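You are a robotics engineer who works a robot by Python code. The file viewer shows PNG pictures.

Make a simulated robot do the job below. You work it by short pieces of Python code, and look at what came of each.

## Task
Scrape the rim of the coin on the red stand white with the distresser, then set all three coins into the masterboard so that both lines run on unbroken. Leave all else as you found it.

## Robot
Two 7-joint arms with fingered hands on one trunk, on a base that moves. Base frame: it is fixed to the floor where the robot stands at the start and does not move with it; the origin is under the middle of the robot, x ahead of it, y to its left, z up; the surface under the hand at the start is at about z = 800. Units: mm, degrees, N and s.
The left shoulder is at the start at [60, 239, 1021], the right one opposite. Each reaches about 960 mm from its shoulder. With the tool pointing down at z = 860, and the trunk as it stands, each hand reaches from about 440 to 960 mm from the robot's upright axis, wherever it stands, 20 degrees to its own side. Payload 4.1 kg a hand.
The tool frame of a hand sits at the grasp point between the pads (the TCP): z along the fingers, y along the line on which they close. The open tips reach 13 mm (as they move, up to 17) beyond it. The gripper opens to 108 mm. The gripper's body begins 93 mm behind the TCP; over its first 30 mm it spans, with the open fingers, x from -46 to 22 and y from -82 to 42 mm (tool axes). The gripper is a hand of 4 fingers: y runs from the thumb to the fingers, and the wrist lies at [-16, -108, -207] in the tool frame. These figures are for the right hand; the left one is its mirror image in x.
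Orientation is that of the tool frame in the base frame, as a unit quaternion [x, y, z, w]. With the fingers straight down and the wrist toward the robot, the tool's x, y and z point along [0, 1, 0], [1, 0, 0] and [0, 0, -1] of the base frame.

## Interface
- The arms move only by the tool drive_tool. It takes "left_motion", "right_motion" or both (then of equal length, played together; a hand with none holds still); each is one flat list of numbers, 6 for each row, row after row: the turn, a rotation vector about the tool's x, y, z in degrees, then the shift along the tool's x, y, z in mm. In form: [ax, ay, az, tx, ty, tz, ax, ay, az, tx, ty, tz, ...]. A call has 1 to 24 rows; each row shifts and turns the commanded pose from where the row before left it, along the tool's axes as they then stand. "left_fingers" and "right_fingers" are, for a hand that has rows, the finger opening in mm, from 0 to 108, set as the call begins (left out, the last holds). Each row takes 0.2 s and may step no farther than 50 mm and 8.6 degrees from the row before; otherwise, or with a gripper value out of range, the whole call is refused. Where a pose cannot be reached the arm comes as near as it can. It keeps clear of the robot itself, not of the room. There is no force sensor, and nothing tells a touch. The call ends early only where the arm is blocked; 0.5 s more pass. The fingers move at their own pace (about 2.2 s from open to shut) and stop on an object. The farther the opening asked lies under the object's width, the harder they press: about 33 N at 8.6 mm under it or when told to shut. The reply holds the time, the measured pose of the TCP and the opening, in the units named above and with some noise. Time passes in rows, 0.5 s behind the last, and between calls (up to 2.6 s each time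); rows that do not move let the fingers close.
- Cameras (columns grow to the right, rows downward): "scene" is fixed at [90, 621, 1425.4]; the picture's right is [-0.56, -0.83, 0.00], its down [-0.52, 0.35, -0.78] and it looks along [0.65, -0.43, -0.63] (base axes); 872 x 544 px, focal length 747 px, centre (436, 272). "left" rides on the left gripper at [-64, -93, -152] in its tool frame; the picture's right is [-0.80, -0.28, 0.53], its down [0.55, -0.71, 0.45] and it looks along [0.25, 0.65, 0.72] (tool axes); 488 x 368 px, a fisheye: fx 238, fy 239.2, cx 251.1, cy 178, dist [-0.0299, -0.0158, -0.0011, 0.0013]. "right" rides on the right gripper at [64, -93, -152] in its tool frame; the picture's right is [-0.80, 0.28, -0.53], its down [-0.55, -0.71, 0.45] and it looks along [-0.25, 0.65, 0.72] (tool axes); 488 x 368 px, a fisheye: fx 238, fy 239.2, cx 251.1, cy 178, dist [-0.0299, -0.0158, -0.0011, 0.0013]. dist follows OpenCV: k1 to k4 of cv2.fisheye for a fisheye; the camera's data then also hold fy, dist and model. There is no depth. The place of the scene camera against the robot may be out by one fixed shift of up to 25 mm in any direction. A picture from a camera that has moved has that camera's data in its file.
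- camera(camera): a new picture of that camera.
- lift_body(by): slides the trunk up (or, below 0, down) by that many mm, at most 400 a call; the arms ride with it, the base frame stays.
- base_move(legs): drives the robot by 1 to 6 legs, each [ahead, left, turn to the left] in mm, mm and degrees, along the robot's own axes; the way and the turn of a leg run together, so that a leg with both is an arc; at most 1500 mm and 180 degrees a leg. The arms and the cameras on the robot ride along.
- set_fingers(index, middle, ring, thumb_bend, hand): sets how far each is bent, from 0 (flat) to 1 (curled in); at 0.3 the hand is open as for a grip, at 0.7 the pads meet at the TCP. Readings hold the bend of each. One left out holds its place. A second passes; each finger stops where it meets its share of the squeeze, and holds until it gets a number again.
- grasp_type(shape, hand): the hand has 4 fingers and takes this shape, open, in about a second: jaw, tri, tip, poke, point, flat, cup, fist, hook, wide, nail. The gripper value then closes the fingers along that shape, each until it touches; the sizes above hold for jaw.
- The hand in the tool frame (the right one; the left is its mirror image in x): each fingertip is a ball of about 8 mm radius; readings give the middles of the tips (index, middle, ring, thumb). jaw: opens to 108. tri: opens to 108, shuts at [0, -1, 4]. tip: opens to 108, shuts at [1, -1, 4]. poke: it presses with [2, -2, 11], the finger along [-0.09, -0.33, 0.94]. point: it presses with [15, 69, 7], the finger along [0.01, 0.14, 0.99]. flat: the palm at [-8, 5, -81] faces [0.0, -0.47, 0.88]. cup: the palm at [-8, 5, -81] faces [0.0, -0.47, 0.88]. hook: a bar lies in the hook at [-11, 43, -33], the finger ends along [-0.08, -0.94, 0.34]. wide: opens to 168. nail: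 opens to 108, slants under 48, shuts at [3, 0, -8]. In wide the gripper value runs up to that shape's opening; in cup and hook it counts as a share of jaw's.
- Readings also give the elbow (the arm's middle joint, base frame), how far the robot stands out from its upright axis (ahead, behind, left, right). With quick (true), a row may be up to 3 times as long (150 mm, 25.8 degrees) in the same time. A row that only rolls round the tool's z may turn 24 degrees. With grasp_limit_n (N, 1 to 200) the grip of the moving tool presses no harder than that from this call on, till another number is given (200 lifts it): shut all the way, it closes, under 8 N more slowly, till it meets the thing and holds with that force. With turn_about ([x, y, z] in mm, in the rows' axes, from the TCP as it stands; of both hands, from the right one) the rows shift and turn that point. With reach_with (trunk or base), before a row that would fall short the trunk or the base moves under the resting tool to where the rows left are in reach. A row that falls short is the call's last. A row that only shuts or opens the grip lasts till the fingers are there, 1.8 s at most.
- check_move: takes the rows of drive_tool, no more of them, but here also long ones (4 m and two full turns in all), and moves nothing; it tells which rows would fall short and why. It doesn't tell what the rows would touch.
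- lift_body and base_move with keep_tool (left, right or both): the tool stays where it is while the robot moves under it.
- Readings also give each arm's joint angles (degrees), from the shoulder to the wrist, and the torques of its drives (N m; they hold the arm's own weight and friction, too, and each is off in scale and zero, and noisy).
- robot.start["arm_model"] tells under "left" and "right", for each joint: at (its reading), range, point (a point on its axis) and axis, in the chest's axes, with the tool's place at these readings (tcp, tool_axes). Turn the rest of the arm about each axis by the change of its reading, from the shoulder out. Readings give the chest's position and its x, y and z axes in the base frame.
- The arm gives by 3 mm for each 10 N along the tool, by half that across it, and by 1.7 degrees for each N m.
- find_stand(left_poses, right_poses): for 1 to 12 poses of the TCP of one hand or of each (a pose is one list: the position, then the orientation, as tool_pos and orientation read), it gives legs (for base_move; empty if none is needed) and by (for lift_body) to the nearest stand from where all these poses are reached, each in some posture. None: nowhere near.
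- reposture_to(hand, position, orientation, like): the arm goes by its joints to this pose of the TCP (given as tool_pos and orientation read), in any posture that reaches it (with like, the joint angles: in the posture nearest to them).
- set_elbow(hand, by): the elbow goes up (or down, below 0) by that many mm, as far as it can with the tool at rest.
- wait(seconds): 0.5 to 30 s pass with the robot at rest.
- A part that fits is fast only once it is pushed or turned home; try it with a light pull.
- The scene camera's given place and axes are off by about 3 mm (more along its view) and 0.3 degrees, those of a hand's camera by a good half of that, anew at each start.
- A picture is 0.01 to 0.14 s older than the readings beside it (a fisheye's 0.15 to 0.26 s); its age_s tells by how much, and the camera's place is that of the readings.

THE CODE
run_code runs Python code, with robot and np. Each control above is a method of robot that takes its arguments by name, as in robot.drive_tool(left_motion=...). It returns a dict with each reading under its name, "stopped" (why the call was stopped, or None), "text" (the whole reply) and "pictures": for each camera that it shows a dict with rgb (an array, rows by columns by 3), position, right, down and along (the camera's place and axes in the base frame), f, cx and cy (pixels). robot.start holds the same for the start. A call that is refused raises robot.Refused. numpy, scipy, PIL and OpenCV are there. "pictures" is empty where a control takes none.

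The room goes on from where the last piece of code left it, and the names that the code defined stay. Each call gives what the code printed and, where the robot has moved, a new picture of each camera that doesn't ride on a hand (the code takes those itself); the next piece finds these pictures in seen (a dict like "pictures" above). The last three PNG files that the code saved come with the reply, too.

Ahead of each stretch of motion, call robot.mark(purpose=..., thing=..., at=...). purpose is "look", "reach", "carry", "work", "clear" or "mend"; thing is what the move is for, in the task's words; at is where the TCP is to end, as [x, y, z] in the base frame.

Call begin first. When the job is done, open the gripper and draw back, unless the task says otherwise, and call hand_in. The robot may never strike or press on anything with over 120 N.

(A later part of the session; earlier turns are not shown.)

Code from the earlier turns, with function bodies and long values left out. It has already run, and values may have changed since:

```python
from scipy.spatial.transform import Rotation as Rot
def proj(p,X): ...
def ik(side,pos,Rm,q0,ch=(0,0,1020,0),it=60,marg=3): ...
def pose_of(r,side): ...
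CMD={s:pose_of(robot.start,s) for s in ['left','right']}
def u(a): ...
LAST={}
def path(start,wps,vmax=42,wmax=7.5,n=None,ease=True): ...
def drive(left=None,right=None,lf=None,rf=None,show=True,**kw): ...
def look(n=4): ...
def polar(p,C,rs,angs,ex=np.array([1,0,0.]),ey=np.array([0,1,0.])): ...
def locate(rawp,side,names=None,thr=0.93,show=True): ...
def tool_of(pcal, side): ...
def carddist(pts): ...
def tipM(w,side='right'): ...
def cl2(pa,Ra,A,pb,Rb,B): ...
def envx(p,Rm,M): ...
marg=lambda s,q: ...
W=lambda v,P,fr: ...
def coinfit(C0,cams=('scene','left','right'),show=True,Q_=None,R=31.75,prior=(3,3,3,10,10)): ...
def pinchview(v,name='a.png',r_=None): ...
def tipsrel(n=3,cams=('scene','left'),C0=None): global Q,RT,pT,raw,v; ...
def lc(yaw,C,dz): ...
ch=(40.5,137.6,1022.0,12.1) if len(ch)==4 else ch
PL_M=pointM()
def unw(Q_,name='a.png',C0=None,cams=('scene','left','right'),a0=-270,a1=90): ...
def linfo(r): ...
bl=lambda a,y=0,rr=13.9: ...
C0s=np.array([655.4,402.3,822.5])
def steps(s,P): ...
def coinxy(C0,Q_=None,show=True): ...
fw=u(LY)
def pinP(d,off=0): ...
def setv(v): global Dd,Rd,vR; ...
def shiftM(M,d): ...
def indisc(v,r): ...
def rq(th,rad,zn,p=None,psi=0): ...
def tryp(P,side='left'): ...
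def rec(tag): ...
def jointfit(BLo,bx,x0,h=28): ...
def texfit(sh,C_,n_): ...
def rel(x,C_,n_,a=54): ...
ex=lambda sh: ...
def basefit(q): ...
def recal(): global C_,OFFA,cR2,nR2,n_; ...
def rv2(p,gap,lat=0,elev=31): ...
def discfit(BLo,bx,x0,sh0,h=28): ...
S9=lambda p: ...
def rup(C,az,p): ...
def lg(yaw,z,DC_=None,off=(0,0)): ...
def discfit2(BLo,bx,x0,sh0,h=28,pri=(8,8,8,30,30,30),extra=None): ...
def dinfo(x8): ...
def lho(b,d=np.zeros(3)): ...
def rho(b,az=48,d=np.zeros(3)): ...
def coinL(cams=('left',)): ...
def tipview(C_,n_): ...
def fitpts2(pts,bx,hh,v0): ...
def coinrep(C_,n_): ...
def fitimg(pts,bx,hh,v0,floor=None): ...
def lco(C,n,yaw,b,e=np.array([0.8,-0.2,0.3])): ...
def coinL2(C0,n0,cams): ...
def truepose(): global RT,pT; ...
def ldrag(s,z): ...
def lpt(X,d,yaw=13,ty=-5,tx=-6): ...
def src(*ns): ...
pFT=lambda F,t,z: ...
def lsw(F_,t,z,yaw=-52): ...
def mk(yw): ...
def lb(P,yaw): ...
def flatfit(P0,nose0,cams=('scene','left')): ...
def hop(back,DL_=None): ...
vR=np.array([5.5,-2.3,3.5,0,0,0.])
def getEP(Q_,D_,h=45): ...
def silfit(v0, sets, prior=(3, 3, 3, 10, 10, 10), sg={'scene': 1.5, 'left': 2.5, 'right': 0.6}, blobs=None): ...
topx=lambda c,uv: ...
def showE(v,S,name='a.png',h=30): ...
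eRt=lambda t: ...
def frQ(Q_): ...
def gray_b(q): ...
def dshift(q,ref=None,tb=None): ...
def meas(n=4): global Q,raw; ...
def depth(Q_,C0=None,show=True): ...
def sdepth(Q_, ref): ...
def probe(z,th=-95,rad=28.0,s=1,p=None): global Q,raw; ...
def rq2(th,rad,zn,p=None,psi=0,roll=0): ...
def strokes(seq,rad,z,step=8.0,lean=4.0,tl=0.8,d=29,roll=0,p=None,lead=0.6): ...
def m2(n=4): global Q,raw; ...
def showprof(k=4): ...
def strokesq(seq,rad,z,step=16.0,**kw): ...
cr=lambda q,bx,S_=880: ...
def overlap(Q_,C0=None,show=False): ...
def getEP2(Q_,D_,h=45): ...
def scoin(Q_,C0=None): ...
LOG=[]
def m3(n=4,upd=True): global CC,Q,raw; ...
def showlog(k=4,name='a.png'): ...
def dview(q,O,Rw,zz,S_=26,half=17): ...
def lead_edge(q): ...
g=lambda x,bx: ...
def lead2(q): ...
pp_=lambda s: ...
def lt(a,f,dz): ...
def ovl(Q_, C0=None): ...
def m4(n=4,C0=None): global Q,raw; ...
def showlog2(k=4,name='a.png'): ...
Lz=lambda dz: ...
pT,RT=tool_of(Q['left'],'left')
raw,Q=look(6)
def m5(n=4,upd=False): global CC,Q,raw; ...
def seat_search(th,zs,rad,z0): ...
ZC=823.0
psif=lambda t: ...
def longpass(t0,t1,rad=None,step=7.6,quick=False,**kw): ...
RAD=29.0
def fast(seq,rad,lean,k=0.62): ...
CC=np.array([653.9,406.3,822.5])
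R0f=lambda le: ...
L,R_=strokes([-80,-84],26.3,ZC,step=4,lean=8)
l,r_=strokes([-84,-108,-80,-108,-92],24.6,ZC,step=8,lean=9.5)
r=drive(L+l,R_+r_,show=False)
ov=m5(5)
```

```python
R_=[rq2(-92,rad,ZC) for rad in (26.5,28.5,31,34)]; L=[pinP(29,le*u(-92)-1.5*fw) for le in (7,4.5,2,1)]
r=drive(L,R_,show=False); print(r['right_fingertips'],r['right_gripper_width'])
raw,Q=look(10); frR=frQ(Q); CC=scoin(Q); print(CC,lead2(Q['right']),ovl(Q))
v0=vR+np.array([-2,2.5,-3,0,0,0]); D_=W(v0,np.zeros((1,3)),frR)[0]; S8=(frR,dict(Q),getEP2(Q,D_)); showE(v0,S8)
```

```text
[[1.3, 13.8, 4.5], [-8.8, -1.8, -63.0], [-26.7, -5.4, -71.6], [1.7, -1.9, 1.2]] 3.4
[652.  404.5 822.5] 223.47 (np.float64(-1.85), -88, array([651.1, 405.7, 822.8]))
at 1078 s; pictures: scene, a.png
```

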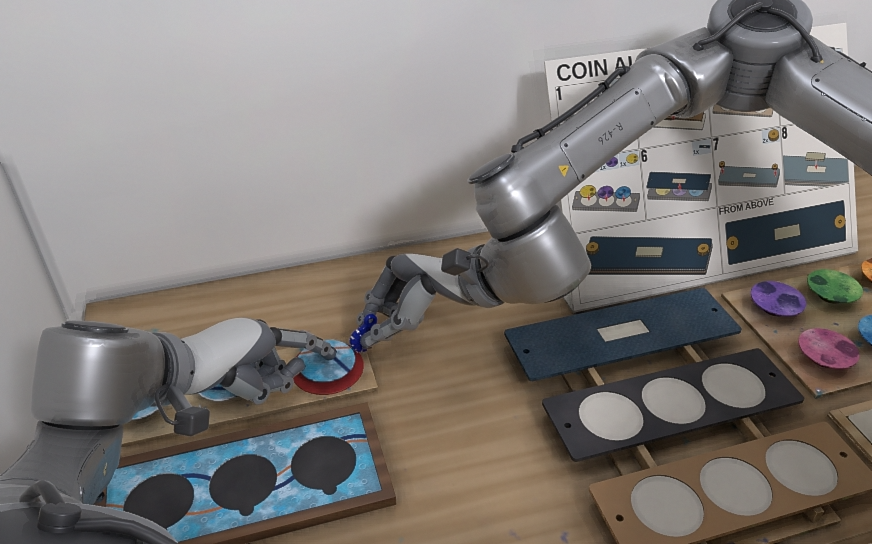

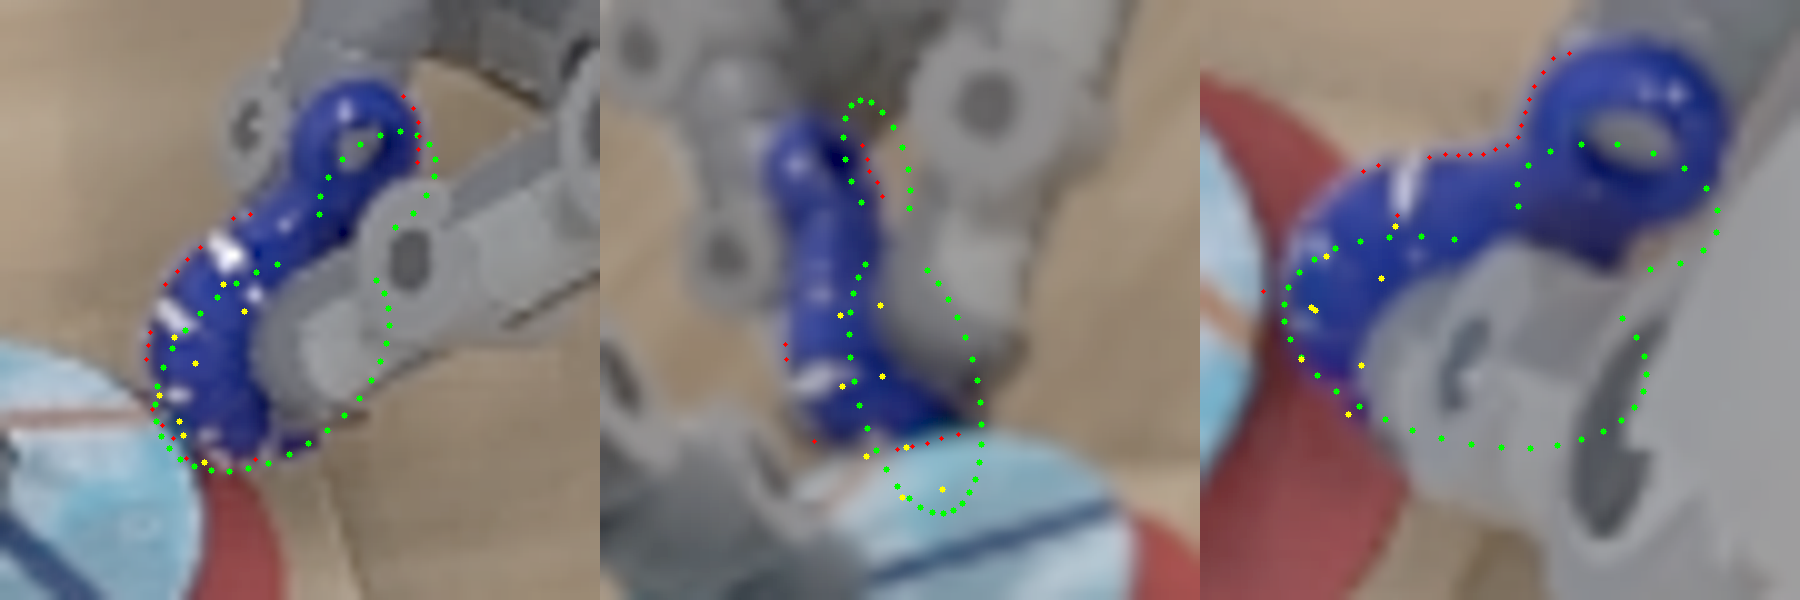

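```python
Pc=W(v0,np.array([[-8,0,0.]]),frR)[0]
org={c:proj(Q[c],Pc)[0].astype(int)-30 for c in Q}; scale={c:10 for c in Q}
obs={'scene':[(bl(-126,0,13.2),(225,252)),(bl(-90,0,13.2),(176,318)),(bl(-54,1.5,13.2),(178,394)),(np.array([-24.7,0,0.]),(355,143))],
     'left':[(bl(-90,0,13.2),(218,383)),(bl(-126,0,13.2),(222,298))],
     'right':[(bl(-126,-2.6,13.2),(208,160)),(bl(-126,2.6,13.2),(201,208)),(np.array([-24.7,0,0.]),(430,138))]}
BL8_={(0,c):[(P_,topx(c,uv)) for P_,uv in obs[c]] for c in obs}
EP=getEP(Q,D_); EP['right']=EP['right'][EP['right'][:,0]>org['right'][0]+12]; S8=(frR,dict(Q),EP)
v=silfit(v0+[0,0,-3,-8,-6,0],[S8],blobs=BL8_,prior=(2,2,3,12,12,8)); print(indisc(v,r)); vN8=v.copy(); showE(v,S8)
Rw=frR[1]@Rot.from_rotvec(np.radians(v[3:6])).as_matrix(); print('axis',np.degrees(np.arcsin([Rw[:,2]@u(-88),Rw[2,2]])),'notch dir',np.degrees(np.arcsin((Rw@bl(-54,0,1))[2])),W(v,bl(-54,0,15)[None],frR)[0])
```

```text
[  4.8  -2.8  -6.5  -1.1 -12.5   6.1   0.6  -0.   -0.1  -0.1  -0.5   0.1] sd [1.2 0.4 1.  1.8 1.  1. ] rms 0.8 [((0, 'scene'), 18), ((0, 'left'), 8), ((0, 'right'), 21)]
[[-1.7  1.8 -7.1]
 [-1.5  1.2  9. ]]
axis [-1.3  8.5] notch dir -0.6687740552241143 [658.6 371.2 822.4]
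at 1078 s; pictures: a.png
```

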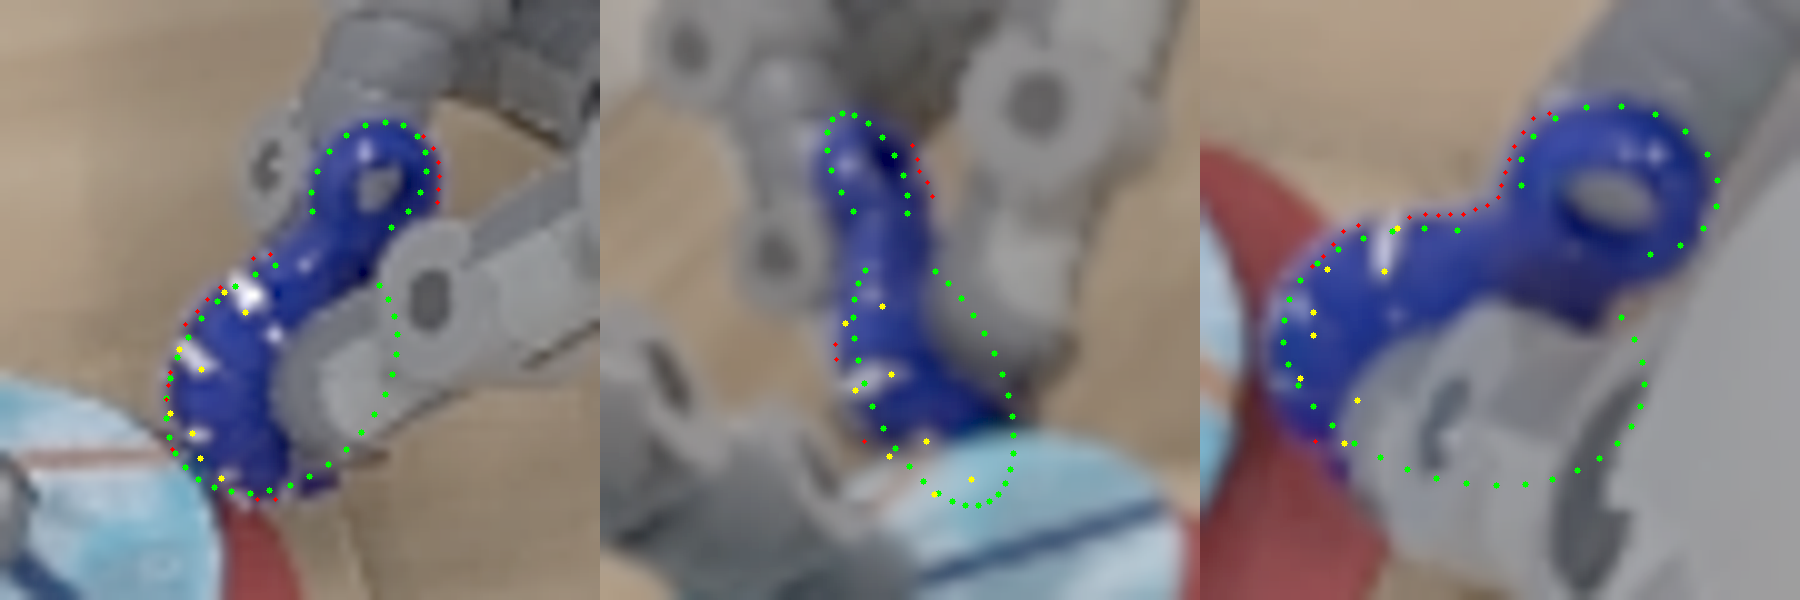

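```python
setv(vN8); MR9=shiftM(tipM(3.0),[0,6,0])
def reseat(th,z0=823.0,zs=(0,0.7,-0.7,1.4,-1.3),pre=True):
    global ZC,RAD
    if pre: drive(right=path(CMD['right'],[rq(th,34.0,z0,psi=psif(th))],vmax=8,wmax=5),show=False)
    ov=m5(4,upd=True); R0_=34.0-(2.2-ov); RAD=R0_-1.2; print('zero-force radius',round(R0_,1))
    z=seat_search(th,[z0+a for a in zs],RAD+0.2,z0)
    if z is not None: ZC=z
    return z
z=reseat(-100); print(z,RAD); showlog(3)
```

```text
ovl (np.float64(0.18), -99, array([651.2, 404.6, 826. ])) scene coin [652.1 404.7] {'navy': [-154.8, 5.1, 31.3, 79.3], 'orange': [-81.3, 12.8, 31.3]} lead 223.07 wrist [-0.64, 0.42, -0.16] card 123
zero-force radius 32.0
z 823.0 ovl (np.float64(0.55), -97, array([650.4, 405.1, 824.7])) scene coin [652.1 405.2] {'navy': [-155.6, 5.6, 30.7], 'orange': [-80.9, 11.1, 30.8]} lead 223.93 wrist [-0.97, -0.72, 0.1] card 123
z 823.7 ovl (np.float64(2.92), -98, array([650.1, 405.9, 823.7])) scene coin [652.1 405.5] {'navy': [-155.6, 6.7, 30.8], 'orange': [-80.2, 27.1]} lead 223.9 wrist [-0.87, -0.12, -0.07] card 123
823.7 30.78
at 1082 s; pictures: scene, a.png
```

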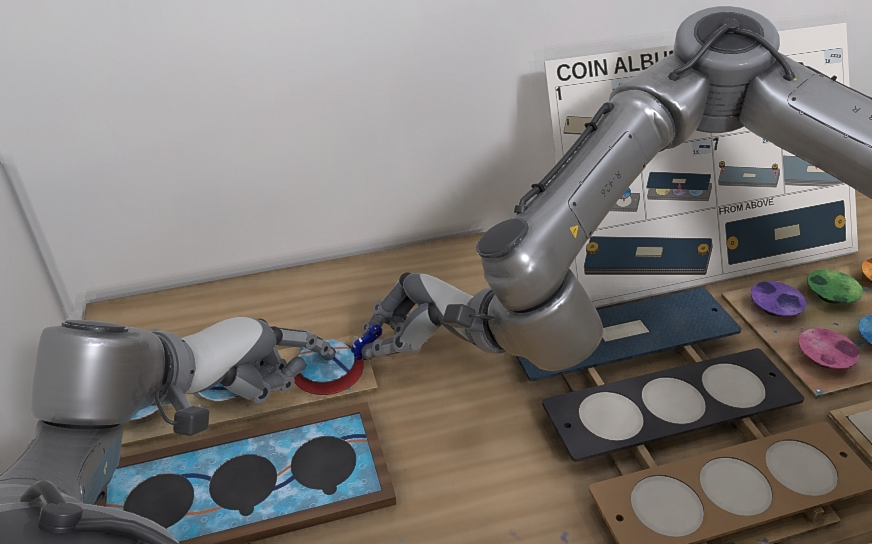

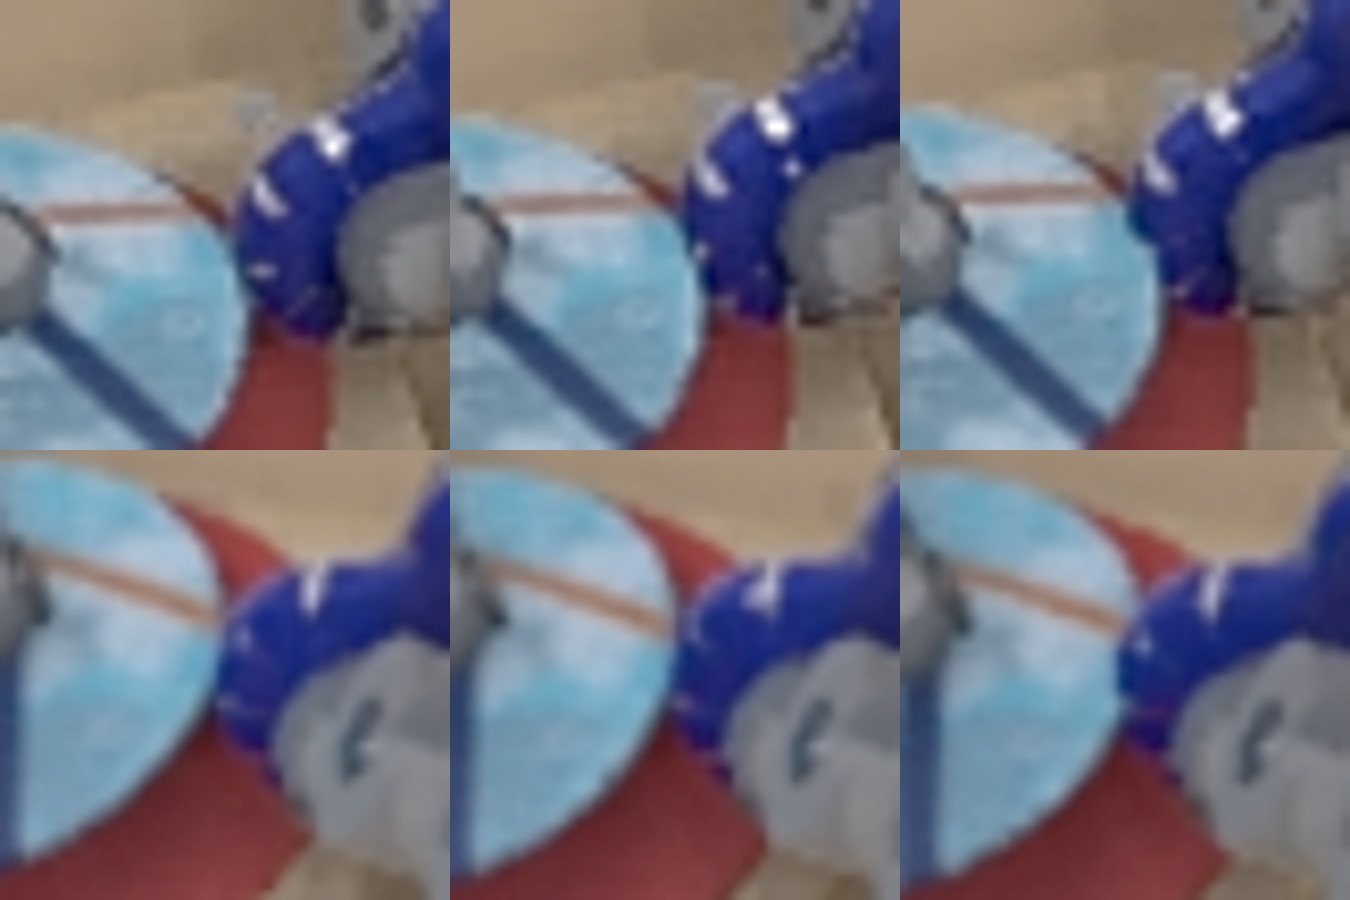

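```python
CC=np.array([652.1,405.4,822.5]); RAD=30.3
for th in (-165,-172,-178):
    print(th,[ (ps,cl2(*pinP(11,3*u(th)),PL_M,*rq2(th,RAD,ZC,psi=ps),MR9)[0]) for ps in (0,5,10,15)],envx(*rq2(th,RAD+2,ZC,psi=8),MR9))
t0=-100
for t1 in (-150,-177):
    ov=longpass(t0,t1)
    if ov is None or ov<1.7: break
    t0=t1
showlog(2)
```

```text
-165 [(0, np.float64(10.0)), (5, np.float64(20.9)), (10, np.float64(26.7)), (15, np.float64(26.0))] (np.float64(5.4), 'coinR', 'thumb')
-172 [(0, np.float64(-3.2)), (5, np.float64(3.4)), (10, np.float64(13.5)), (15, np.float64(25.4))] (np.float64(5.2), 'coinR', 'thumb')
-178 [(0, np.float64(-18.8)), (5, np.float64(-6.2)), (10, np.float64(-0.8)), (15, np.float64(8.8))] (np.float64(5.1), 'coinR', 'thumb')
-150 ovl (np.float64(5.75), -148, array([651. , 407. , 826.1])) scene coin [653.4 405.3] {'navy': [-157.2, -33.0, -5.3, 41.2, 74.8, 93.5], 'orange': [-83.7, -32.0, 30.9]} lead 213.4 wrist [-0.91, -0.31, -0.03] card 248
not run (np.float64(-2.1), 'cam', 'cam') 308 True
at 1084 s; pictures: scene, a.png
```

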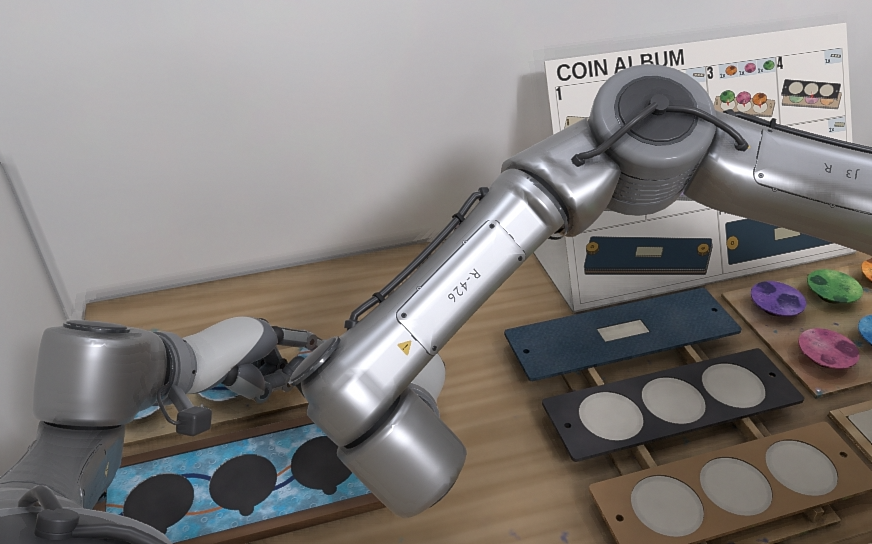

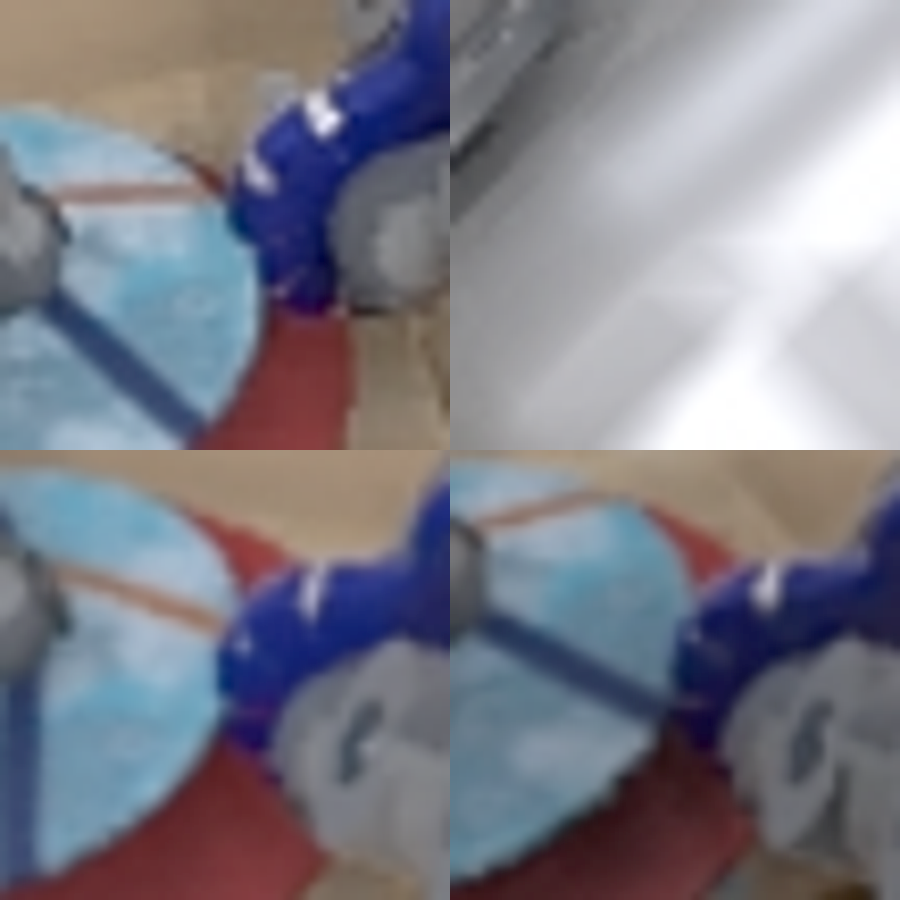

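```python
def ovl(Q_,C0=None):
    q=Q_['right']; C0=CC+[0,0,1] if C0 is None else C0
    c=coinfit(C0,('right',),prior=(5,5,1.0,0.01,0.01),show=False,Q_=Q_); c=coinfit(c[:3],('right',),prior=(5,5,1.0,0.01,0.01),show=False,Q_=Q_)[:3]
    D=W(vR,np.zeros((1,3)),frQ(Q_))[0]; th=np.degrees(np.arctan2(*(D-c)[[1,0]]))
    angs=th+np.arange(-12,12.1,1.0); rs=np.arange(25,44,0.05); im=polar(q,c,rs,angs); b=(im[...,2]-np.maximum(im[...,0],im[...,1]))/(im[...,2]+15)
    navy=im[:,:50,1].min(1)<0.72*np.percentile(im[:,:50,1],80); navy=np.convolve(navy,np.ones(3),'same')>0
    out=np.array([rs[np.argmax(row>0.33)] if (row>0.33).any() and not nv else 44 for row,nv in zip(b,navy)])
    out=np.convolve(out,np.ones(3)/3,'valid'); return round(31.75-out.min(),2),round(th),c.round(1)
print([ovl(q_,np.array([652.5,404,823.5]))[:2] for _,q_ in LOG[-12:]])
psif=lambda t:np.interp(t,[-172,-150,-78,-50],[10,2,0,-2])
t0=-150
for t1 in (-171,-54):
    ov=longpass(t0,t1)
    if ov is None: break
    t0=t1
showlog(2)
```

```text
[(np.float64(1.92), -164), (np.float64(2.33), -44), (np.float64(2.33), -67), (np.float64(2.1), -67), (np.float64(1.73), -64), (np.float64(1.9), -75), (np.float64(2.02), -73), (np.float64(-0.38), -80), (np.float64(0.2), -99), (np.float64(0.58), -97), (np.float64(2.92), -98), (np.float64(1.95), -148)]
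-171 Traceback (most recent call last):
  File "code631", line 8, in m5
    ov=ovl(Q); r=LAST['r']; a=np.array(r['right_joint angles']); Cs=scoin(Q)
                                                                    ~~~~~^^^
  File "code601", line 4, in scoin
    v=coinfit([C0[0]-1,C0[1],823.5],('scene',),prior=(5,5,0.01,0.01,0.01),show=False,Q_=Q_); v=coinfit(v[:3],('scene',),prior=(5,5,0.01,0.01,0.01),show=False,Q_=Q_)
  File "code211", line 28, in coinfit
    s=least_squares(res,v,loss='cauchy',f_scale=1.0); v=s.x
  File "code211", line 27, in res
    return np.r_[np.concatenate(o)/0.3,(v-v0)/np.array(prior)]
                 ~~~~~~~~~~~~~~^^^
ValueError: need at least one array to concatenate
at 1085 s; pictures: scene
```

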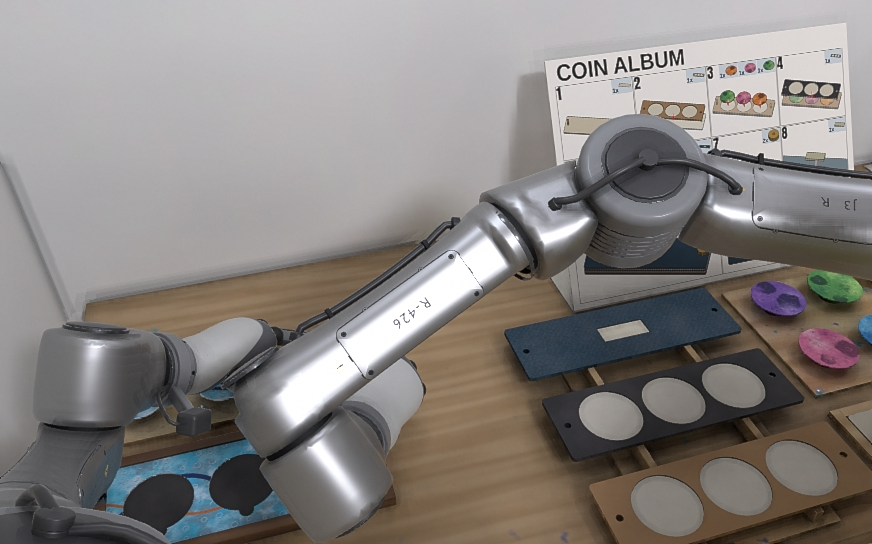

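```python
_scoin=scoin
def scoin(Q_,C0=None):
    try: return _scoin(Q_,C0)
    except Exception: return np.array([0,0,822.5])
ov=m5()
radf=lambda t:np.interp(t,[-172,-145,-105,-50],[-1.0,-0.9,0,0])
def strokes(seq,rad,z,step=8.0,lean=4.0,tl=0.8,d=29,roll=0,p=None,lead=0.6):
    L=[];R_=[]
    for t0,t1 in zip(seq[:-1],seq[1:]):
        n=int(np.ceil(abs(t1-t0)/step)); s=np.sign(t1-t0)
        for i in range(1,n+1):
            t=t0+(t1-t0)*i/n; k=min(1,i/2)*2-1; P_,Rm=rq2(t,rad+radf(t),z,p=p,psi=psif(t),roll=roll); R_.append((P_+lead*k*s*u(t+90),Rm)); L.append(pinP(d,lean*u(t)-tl*k*s*u(t+90)-1.5*fw))
    return L,R_
ov=longpass(-171,-140)
if ov is not None and ov>1.8:
    ov=longpass(-140,-171)
showlog(3)
```

```text
ovl (np.float64(1.9), -166, array([652. , 407.3, 825.7])) scene coin [0. 0.] {'navy': [-157.6, -50.2, -23.7, 4.5, 38.6, 90.7], 'orange': [-84.7, -49.6]} lead 225.55 wrist [-0.9, -0.52, -0.04] card 284
-140 ovl (np.float64(2.48), -137, array([652.2, 407.4, 826. ])) scene coin [652.5 406.8] {'navy': [-155.3, -21.8, 3.1, 75.9], 'orange': [-82.9, -23.3, 32.9]} lead 210.0 wrist [-1.69, 0.66, 0.1] card 256
-171 ovl (np.float64(1.72), -167, array([652.4, 407.5, 824.9])) scene coin [0. 0.] {'navy': [-159.4, -51.8, -23.3, 3.8, 34.5], 'orange': [-86.2, -51.5]} lead 225.6 wrist [-1.5, -0.64, -0.01] card 287
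at 1088 s; pictures: scene, a.png
```

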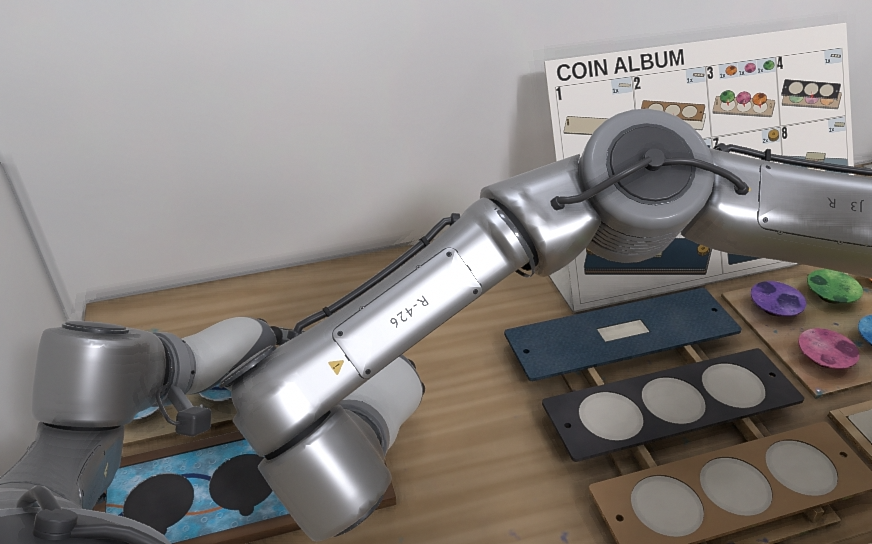

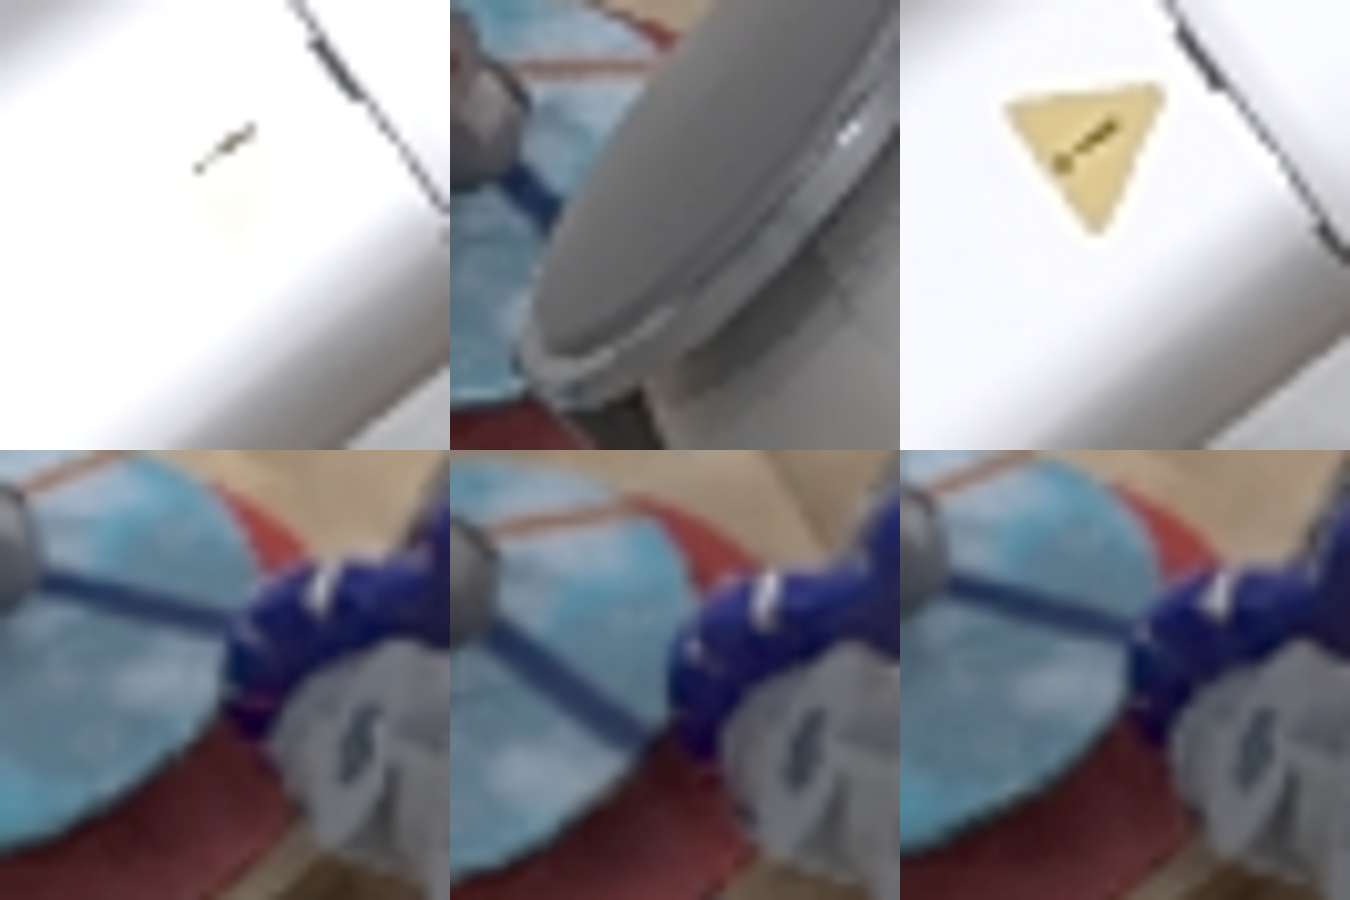

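```python
CC=np.array([652.5,406.8,822.5]); RAD=29.6
ov=longpass(-171,-110)
if ov is not None and ov>1.8:
    ov=longpass(-110,-50)
showlog(2); unw(Q,'b.png',C0=CC,cams=('scene','right'))
```

```text
-110 ovl (np.float64(2.78), -108, array([651.5, 408.1, 824.6])) scene coin [652.7 407.7] {'navy': [-156.2, 15.6], 'orange': [-81.8, 14.4]} lead 223.88 wrist [-1.3, 0.08, 0.13] card 227
not run (np.float64(25.2), 'index', 'thumb') 63 True
at 1090 s; pictures: scene, a.png, b.png
```

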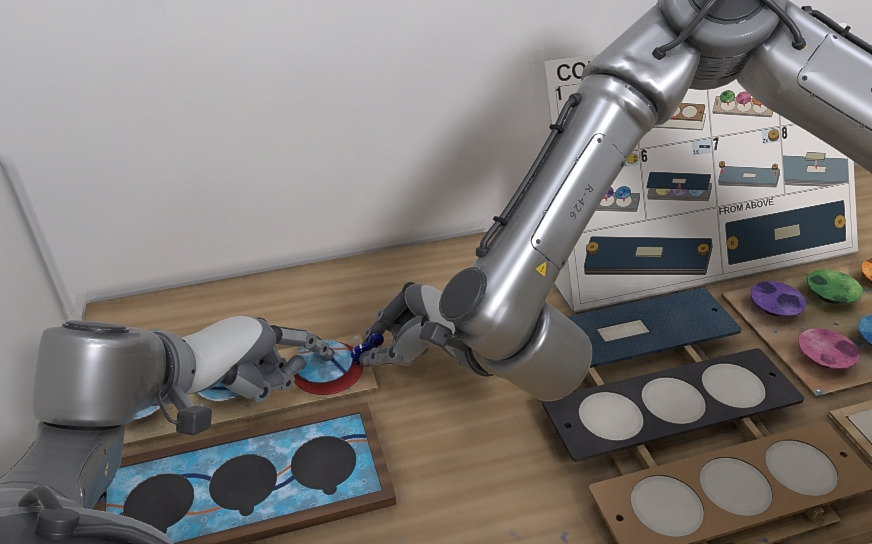

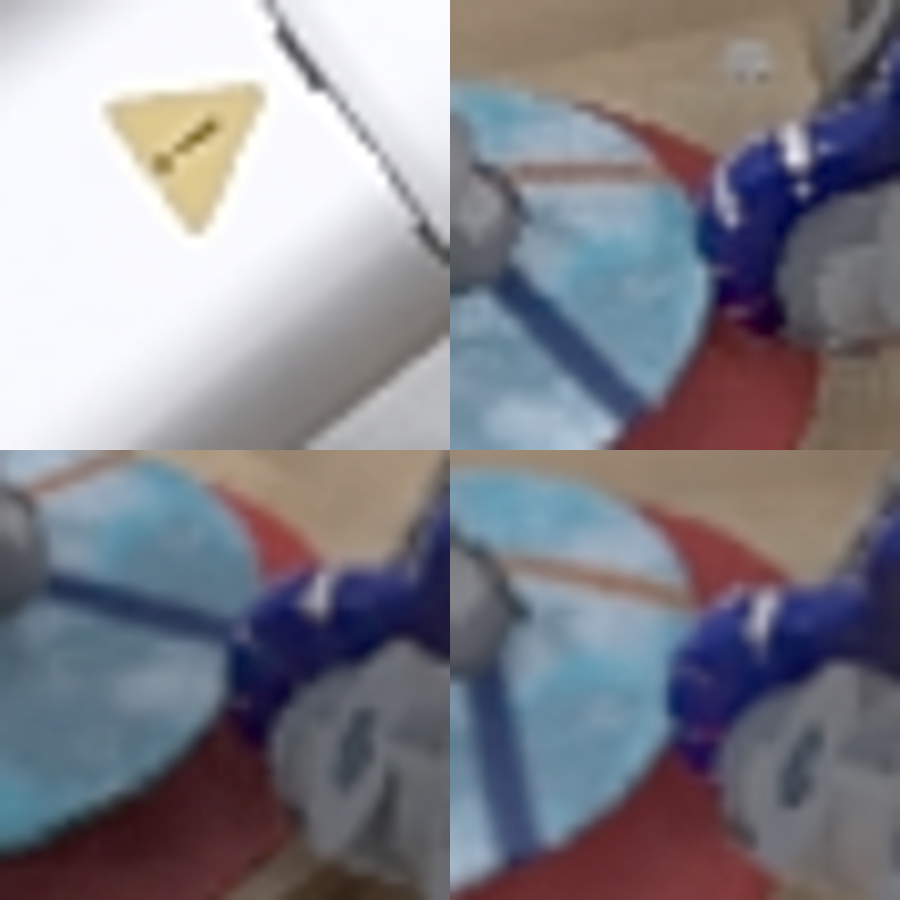

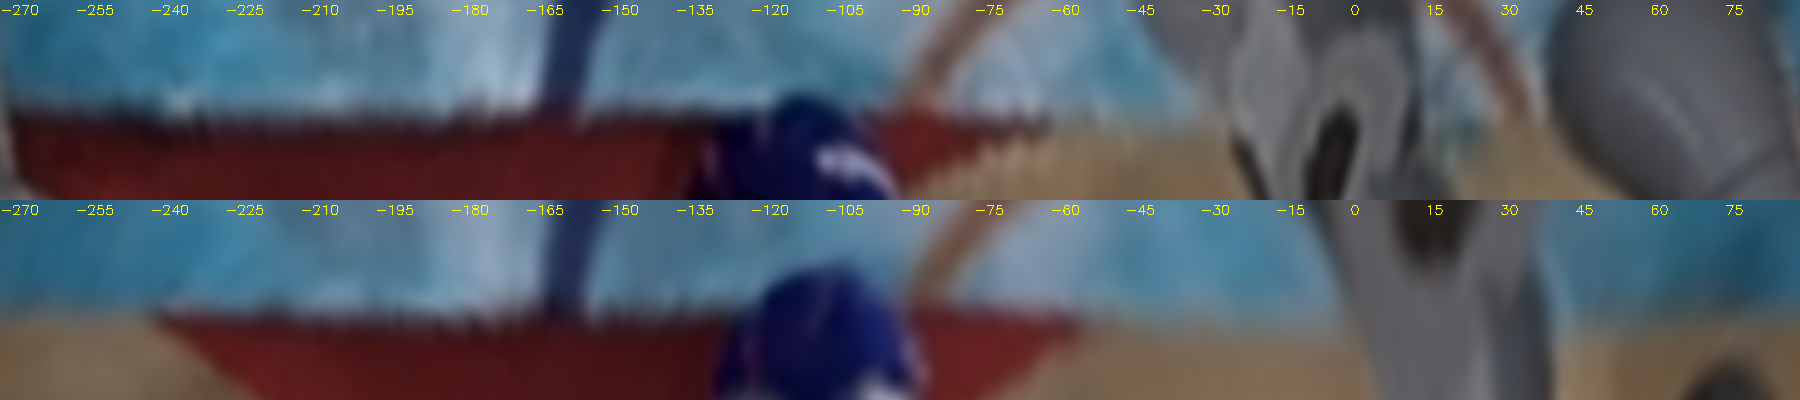

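```python
CC=np.array([652.7,407.7,822.5]); RAD=29.8
ov=longpass(-110,-72); r=LAST['r']; q=np.array(r['right_joint angles'],float); print(q,r['right_elbow'])
for t in (-65,-58,-52,-46):
    q,e,pt=ik('right',*rq2(t,RAD,ZC,psi=psif(t)),q,ch); print(t,carddist(pt),marg('right',q),pt[3].round(),pt[5].round())
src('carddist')
```

```text
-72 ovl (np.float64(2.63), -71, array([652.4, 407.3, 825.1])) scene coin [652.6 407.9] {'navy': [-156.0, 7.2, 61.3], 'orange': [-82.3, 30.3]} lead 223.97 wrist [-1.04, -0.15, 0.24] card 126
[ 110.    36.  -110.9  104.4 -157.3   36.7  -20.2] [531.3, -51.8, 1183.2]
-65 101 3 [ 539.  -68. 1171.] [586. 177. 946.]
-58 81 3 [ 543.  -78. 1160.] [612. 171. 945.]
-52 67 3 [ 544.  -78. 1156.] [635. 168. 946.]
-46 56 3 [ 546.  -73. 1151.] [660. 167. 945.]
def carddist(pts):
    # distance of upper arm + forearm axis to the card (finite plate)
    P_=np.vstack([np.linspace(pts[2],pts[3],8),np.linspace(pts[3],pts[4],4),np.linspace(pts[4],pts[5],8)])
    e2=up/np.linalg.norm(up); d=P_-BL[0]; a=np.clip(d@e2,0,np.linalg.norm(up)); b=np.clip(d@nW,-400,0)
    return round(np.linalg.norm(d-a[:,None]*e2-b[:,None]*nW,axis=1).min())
at 1092 s; pictures: scene
```

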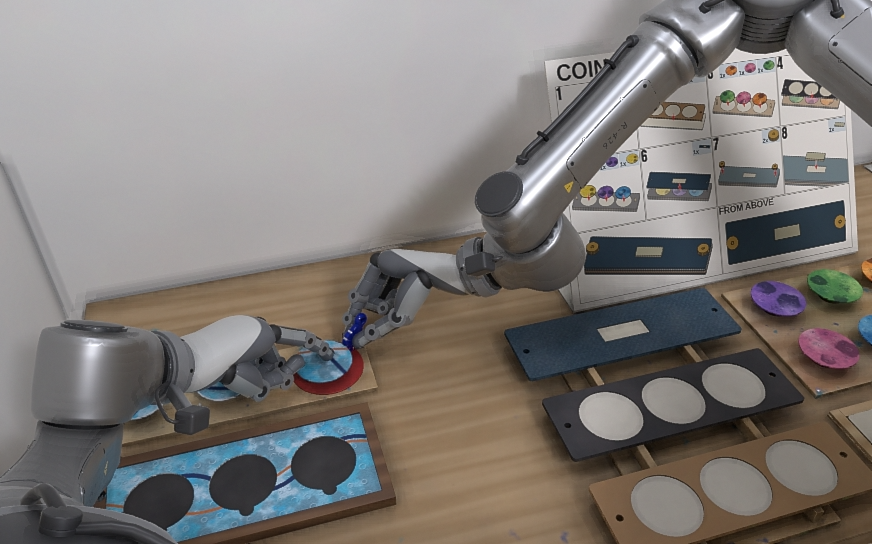

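```python
def unpin(th,Rgoal):
    global r
    c0=CMD['right']; w1=(c0[0]+4*u(th),c0[1]); w2=(c0[0]+10*u(th)+[0,0,1],c0[1]); Rr=[w1,w2]+path(w2,[Rgoal],vmax=20,wmax=5)
    Ll=[pinP(29,-1.5*fw+2*u(th)),pinP(29,-1.5*fw)]+[pinP(d,0.5*fw*min(1,i/3)-1.5*fw*max(0,1-i/3)) for i,d in enumerate(np.linspace(29,17,max(6,len(Rr)-2)))]
    q=np.array(LAST['r']['right_joint angles'],float); cds=[]
    for x in Rr: q,e,pt=ik('right',*x,q,ch); cds.append(carddist(pt))
    print('card',min(cds),steps('right',Rr)); assert min(cds)>=75 and 'every' in tryp(Rr,'right')
    robot.mark(purpose='clear',thing='distresser and finger, off the coin on the red stand',at=Rgoal[0].round().tolist())
    r=drive(Ll,Rr,show=False)
    r=drive(left=[pinP(d,1.0*fw) for d in (17,16.5,16,15,14,13,12,11,10)],grasp_limit_n=1,show=False)
    r=drive(left=[pinP(d,(1.0+min(3.0,0.4*(i+1)))*fw) for i,d in enumerate([9,8,7,6,5,4,3,2,1,0,-1,-3,-7,-14,-24])],show=False)
unpin(-72,rq(-95,105,856))
raw,Q=look(3); Cg=coinxy(CC); CC=Cg.copy(); YW=-38
Ll=path(CMD['left'],[lc(YW,Cg,36)],vmax=30); Ld=[lc(YW,Cg+[0.3,1.8,0],dz) for dz in (33,28,22,15,9,4,1,-0.5)]
cmin=min(cl2(*lc(y,Cg,0),tipM(78,'left'),*CMD['right'],MR9)[0] for y in range(-160,-38,10)); print(cmin,tryp(Ll+Ld))
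if cmin>25 and np.linalg.norm(Cg[:2]-C0s[:2])<12:
    robot.mark(purpose='reach',thing='coin on the red stand',at=Ld[-1][0].round().tolist())
    r=drive(left=Ll,show=False); r=robot.grasp_type(shape='tip',hand='left'); LAST['r']=r
    r=drive(left=Ld,lf=75,grasp_limit_n=4); tipsrel(4,('scene','left','right')); pinchview(v)
```

```text
card 116 (np.float64(4.3), np.float64(15.0))
scene [653.5 402.1] {'navy': [-157.1, 4.4], 'orange': [-82.9, 30.4]}
left [653.9 402.2] {'navy': [-156.2, 5.7, 45.3], 'orange': [-80.9, 26.8]}
right [653.9 403.2] {'navy': [-158.3, 4.7], 'orange': [-83.3, 29.2]}
45.3 every row is in reach
t 1104.8 stopped None chest [41.7, 137.2, 1014.9]
left [654.  398.7 829. ] err [ 0.9 -3.2  3.4] rot [-0.2 -0.2 -0.1] w 72.6 tips [[-0.1, 44.8, 3.8], [10.0, -3.7, -49.9], [26.4, -8.1, -60.4], [4.9, -45.0, 2.4]] bend [0.42, 0.93, 0.95, 0.43] 
   q [115.8, 56.0, -138.6, 100.3, -7.7, 10.5, 121.2] tau [22.93, 4.21, 9.0, -3.62, 0.75, -0.57, 0.08]
coin top centre [654.3 401.9 821.9] tilt [-1.8 -1.1] n [35, 73, 101] med 0.3
coin in left frame [ 2.9 -1.6  7.1] TCP cam [653.6 398.7 828. ] read [654.  398.7 829. ]
index above mid-plane: cam 3.0 read 3.9 radial 46.6
thumb above mid-plane: cam 5.0 read 5.9 radial 43.7
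at 1105 s; pictures: scene, a.png
```

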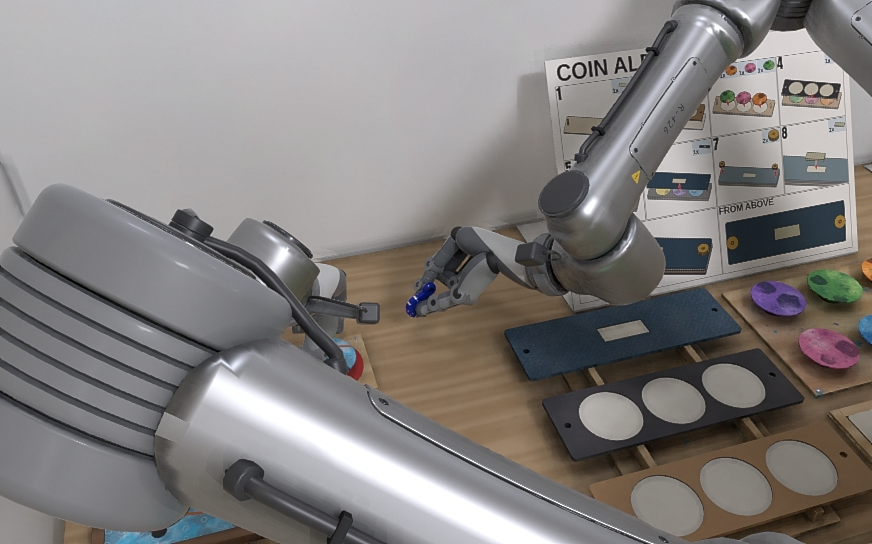

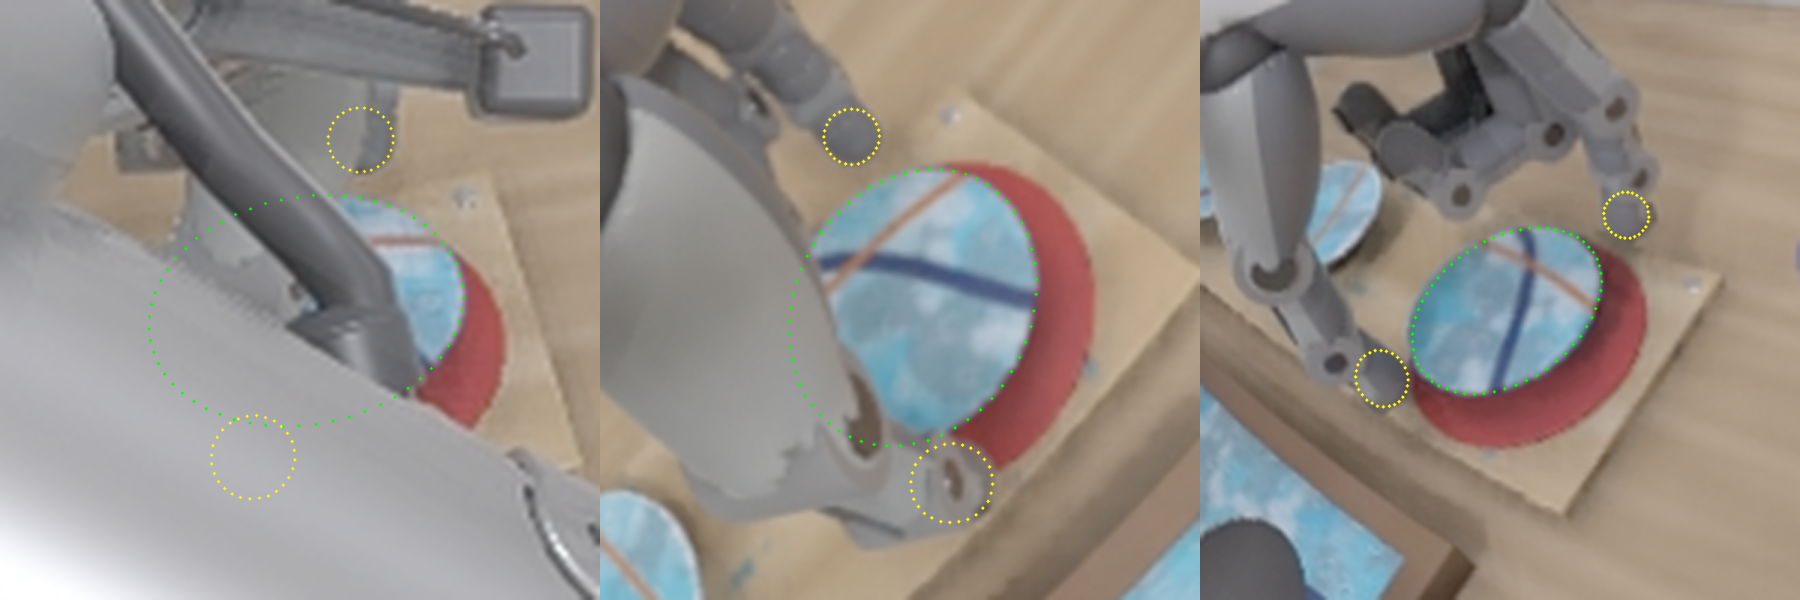

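```python
def relcoin(C0,n=3,zc=823.5):
    # coin (flat on its post) in the left hand's frame, from the left camera alone
    global raw,Q,pT,RT
    raw,Q=look(n); Q['left']=locate(raw['left'],'left',show=False); pT,RT=tool_of(Q['left'],'left')
    c=coinfit([C0[0],C0[1],zc],('left',),prior=(4,4,0.01,0.01,0.01),show=False); c=coinfit(c[:3],('left',),prior=(4,4,0.01,0.01,0.01),show=False)[:3]
    c2=coinfit(c,('left',),prior=(4,4,4,0.01,0.01),show=False)[:3]; r=LAST['r']; p0=pose_of(r,'left')[0]
    rel=(c-[0,0,1]-pT)@RT; print('coin',c.round(1),'in left',rel.round(1),'free z',((c2-[0,0,1]-pT)@RT).round(1),'TCP cam',pT.round(1),'read',p0,'tips',r['left_fingertips'][0],r['left_fingertips'][3],'w',r['left_gripper_width']); return rel
pL,RL=CMD['left']; g_=(pL+RL@np.array([0.9,-0.6,2.8]),RL)
r=drive(left=[g_],show=False); rel=relcoin(Cg)
```

```text
coin [653.6 401.9 823.5] in left [ 2.5 -1.   2.2] free z [ 2.4 -1.3  1.7] TCP cam [652.8 399.3 824.7] read [652.7 399.4 824.8] tips [-0.1, 44.8, 3.8] [4.9, -45.0, 2.4] w 72.5
at 1106 s; pictures: scene
```

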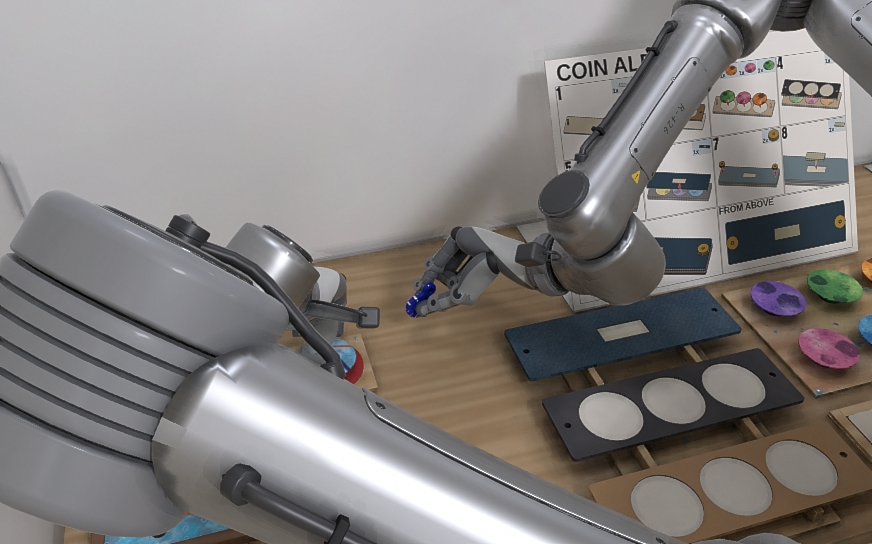

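```python
pL,RL=CMD['left']; g_=(pL+RL@np.array([0.5,-0.2,-1.2]),RL)
r=drive(left=[g_],show=False); rel=relcoin(Cg,2)
if 2.7<rel[2]<4.2:
    r=drive(left=[g_]*6,lf=55,grasp_limit_n=4,show=False); rel=relcoin(Cg); tipsrel(2,('left','right'),C0=Cg+[0,0,1]); pinchview(v)
```

```text
coin [653.6 402.  823.5] in left [ 2.5 -1.1  2.8] free z [ 2.4 -1.5  2.3] TCP cam [652.9 399.4 825.3] read [653.3 400.7 825.7] tips [-0.1, 44.8, 3.8] [4.9, -45.0, 2.4] w 72.5
coin [654.2 401.3 823.5] in left [2.2 0.1 3.3] free z [ 2.  -0.5  2.3] TCP cam [652.7 399.8 825.8] read [653.6 400.6 825.8] tips [0.4, 37.0, 4.2] [3.9, -38.7, 3.8] w 61.6
coin top centre [653.8 401.6 824. ] tilt [ 2.6 -1.1] n [67, 78] med 0.3
coin in left frame [ 2.2 -0.3  2.7] TCP cam [652.7 399.8 825.7] read [653.6 400.6 825.8]
index above mid-plane: cam 0.0 read 0.1 radial 37.4
thumb above mid-plane: cam -2.7 read -2.8 radial 38.4
at 1108 s; pictures: scene, a.png
```

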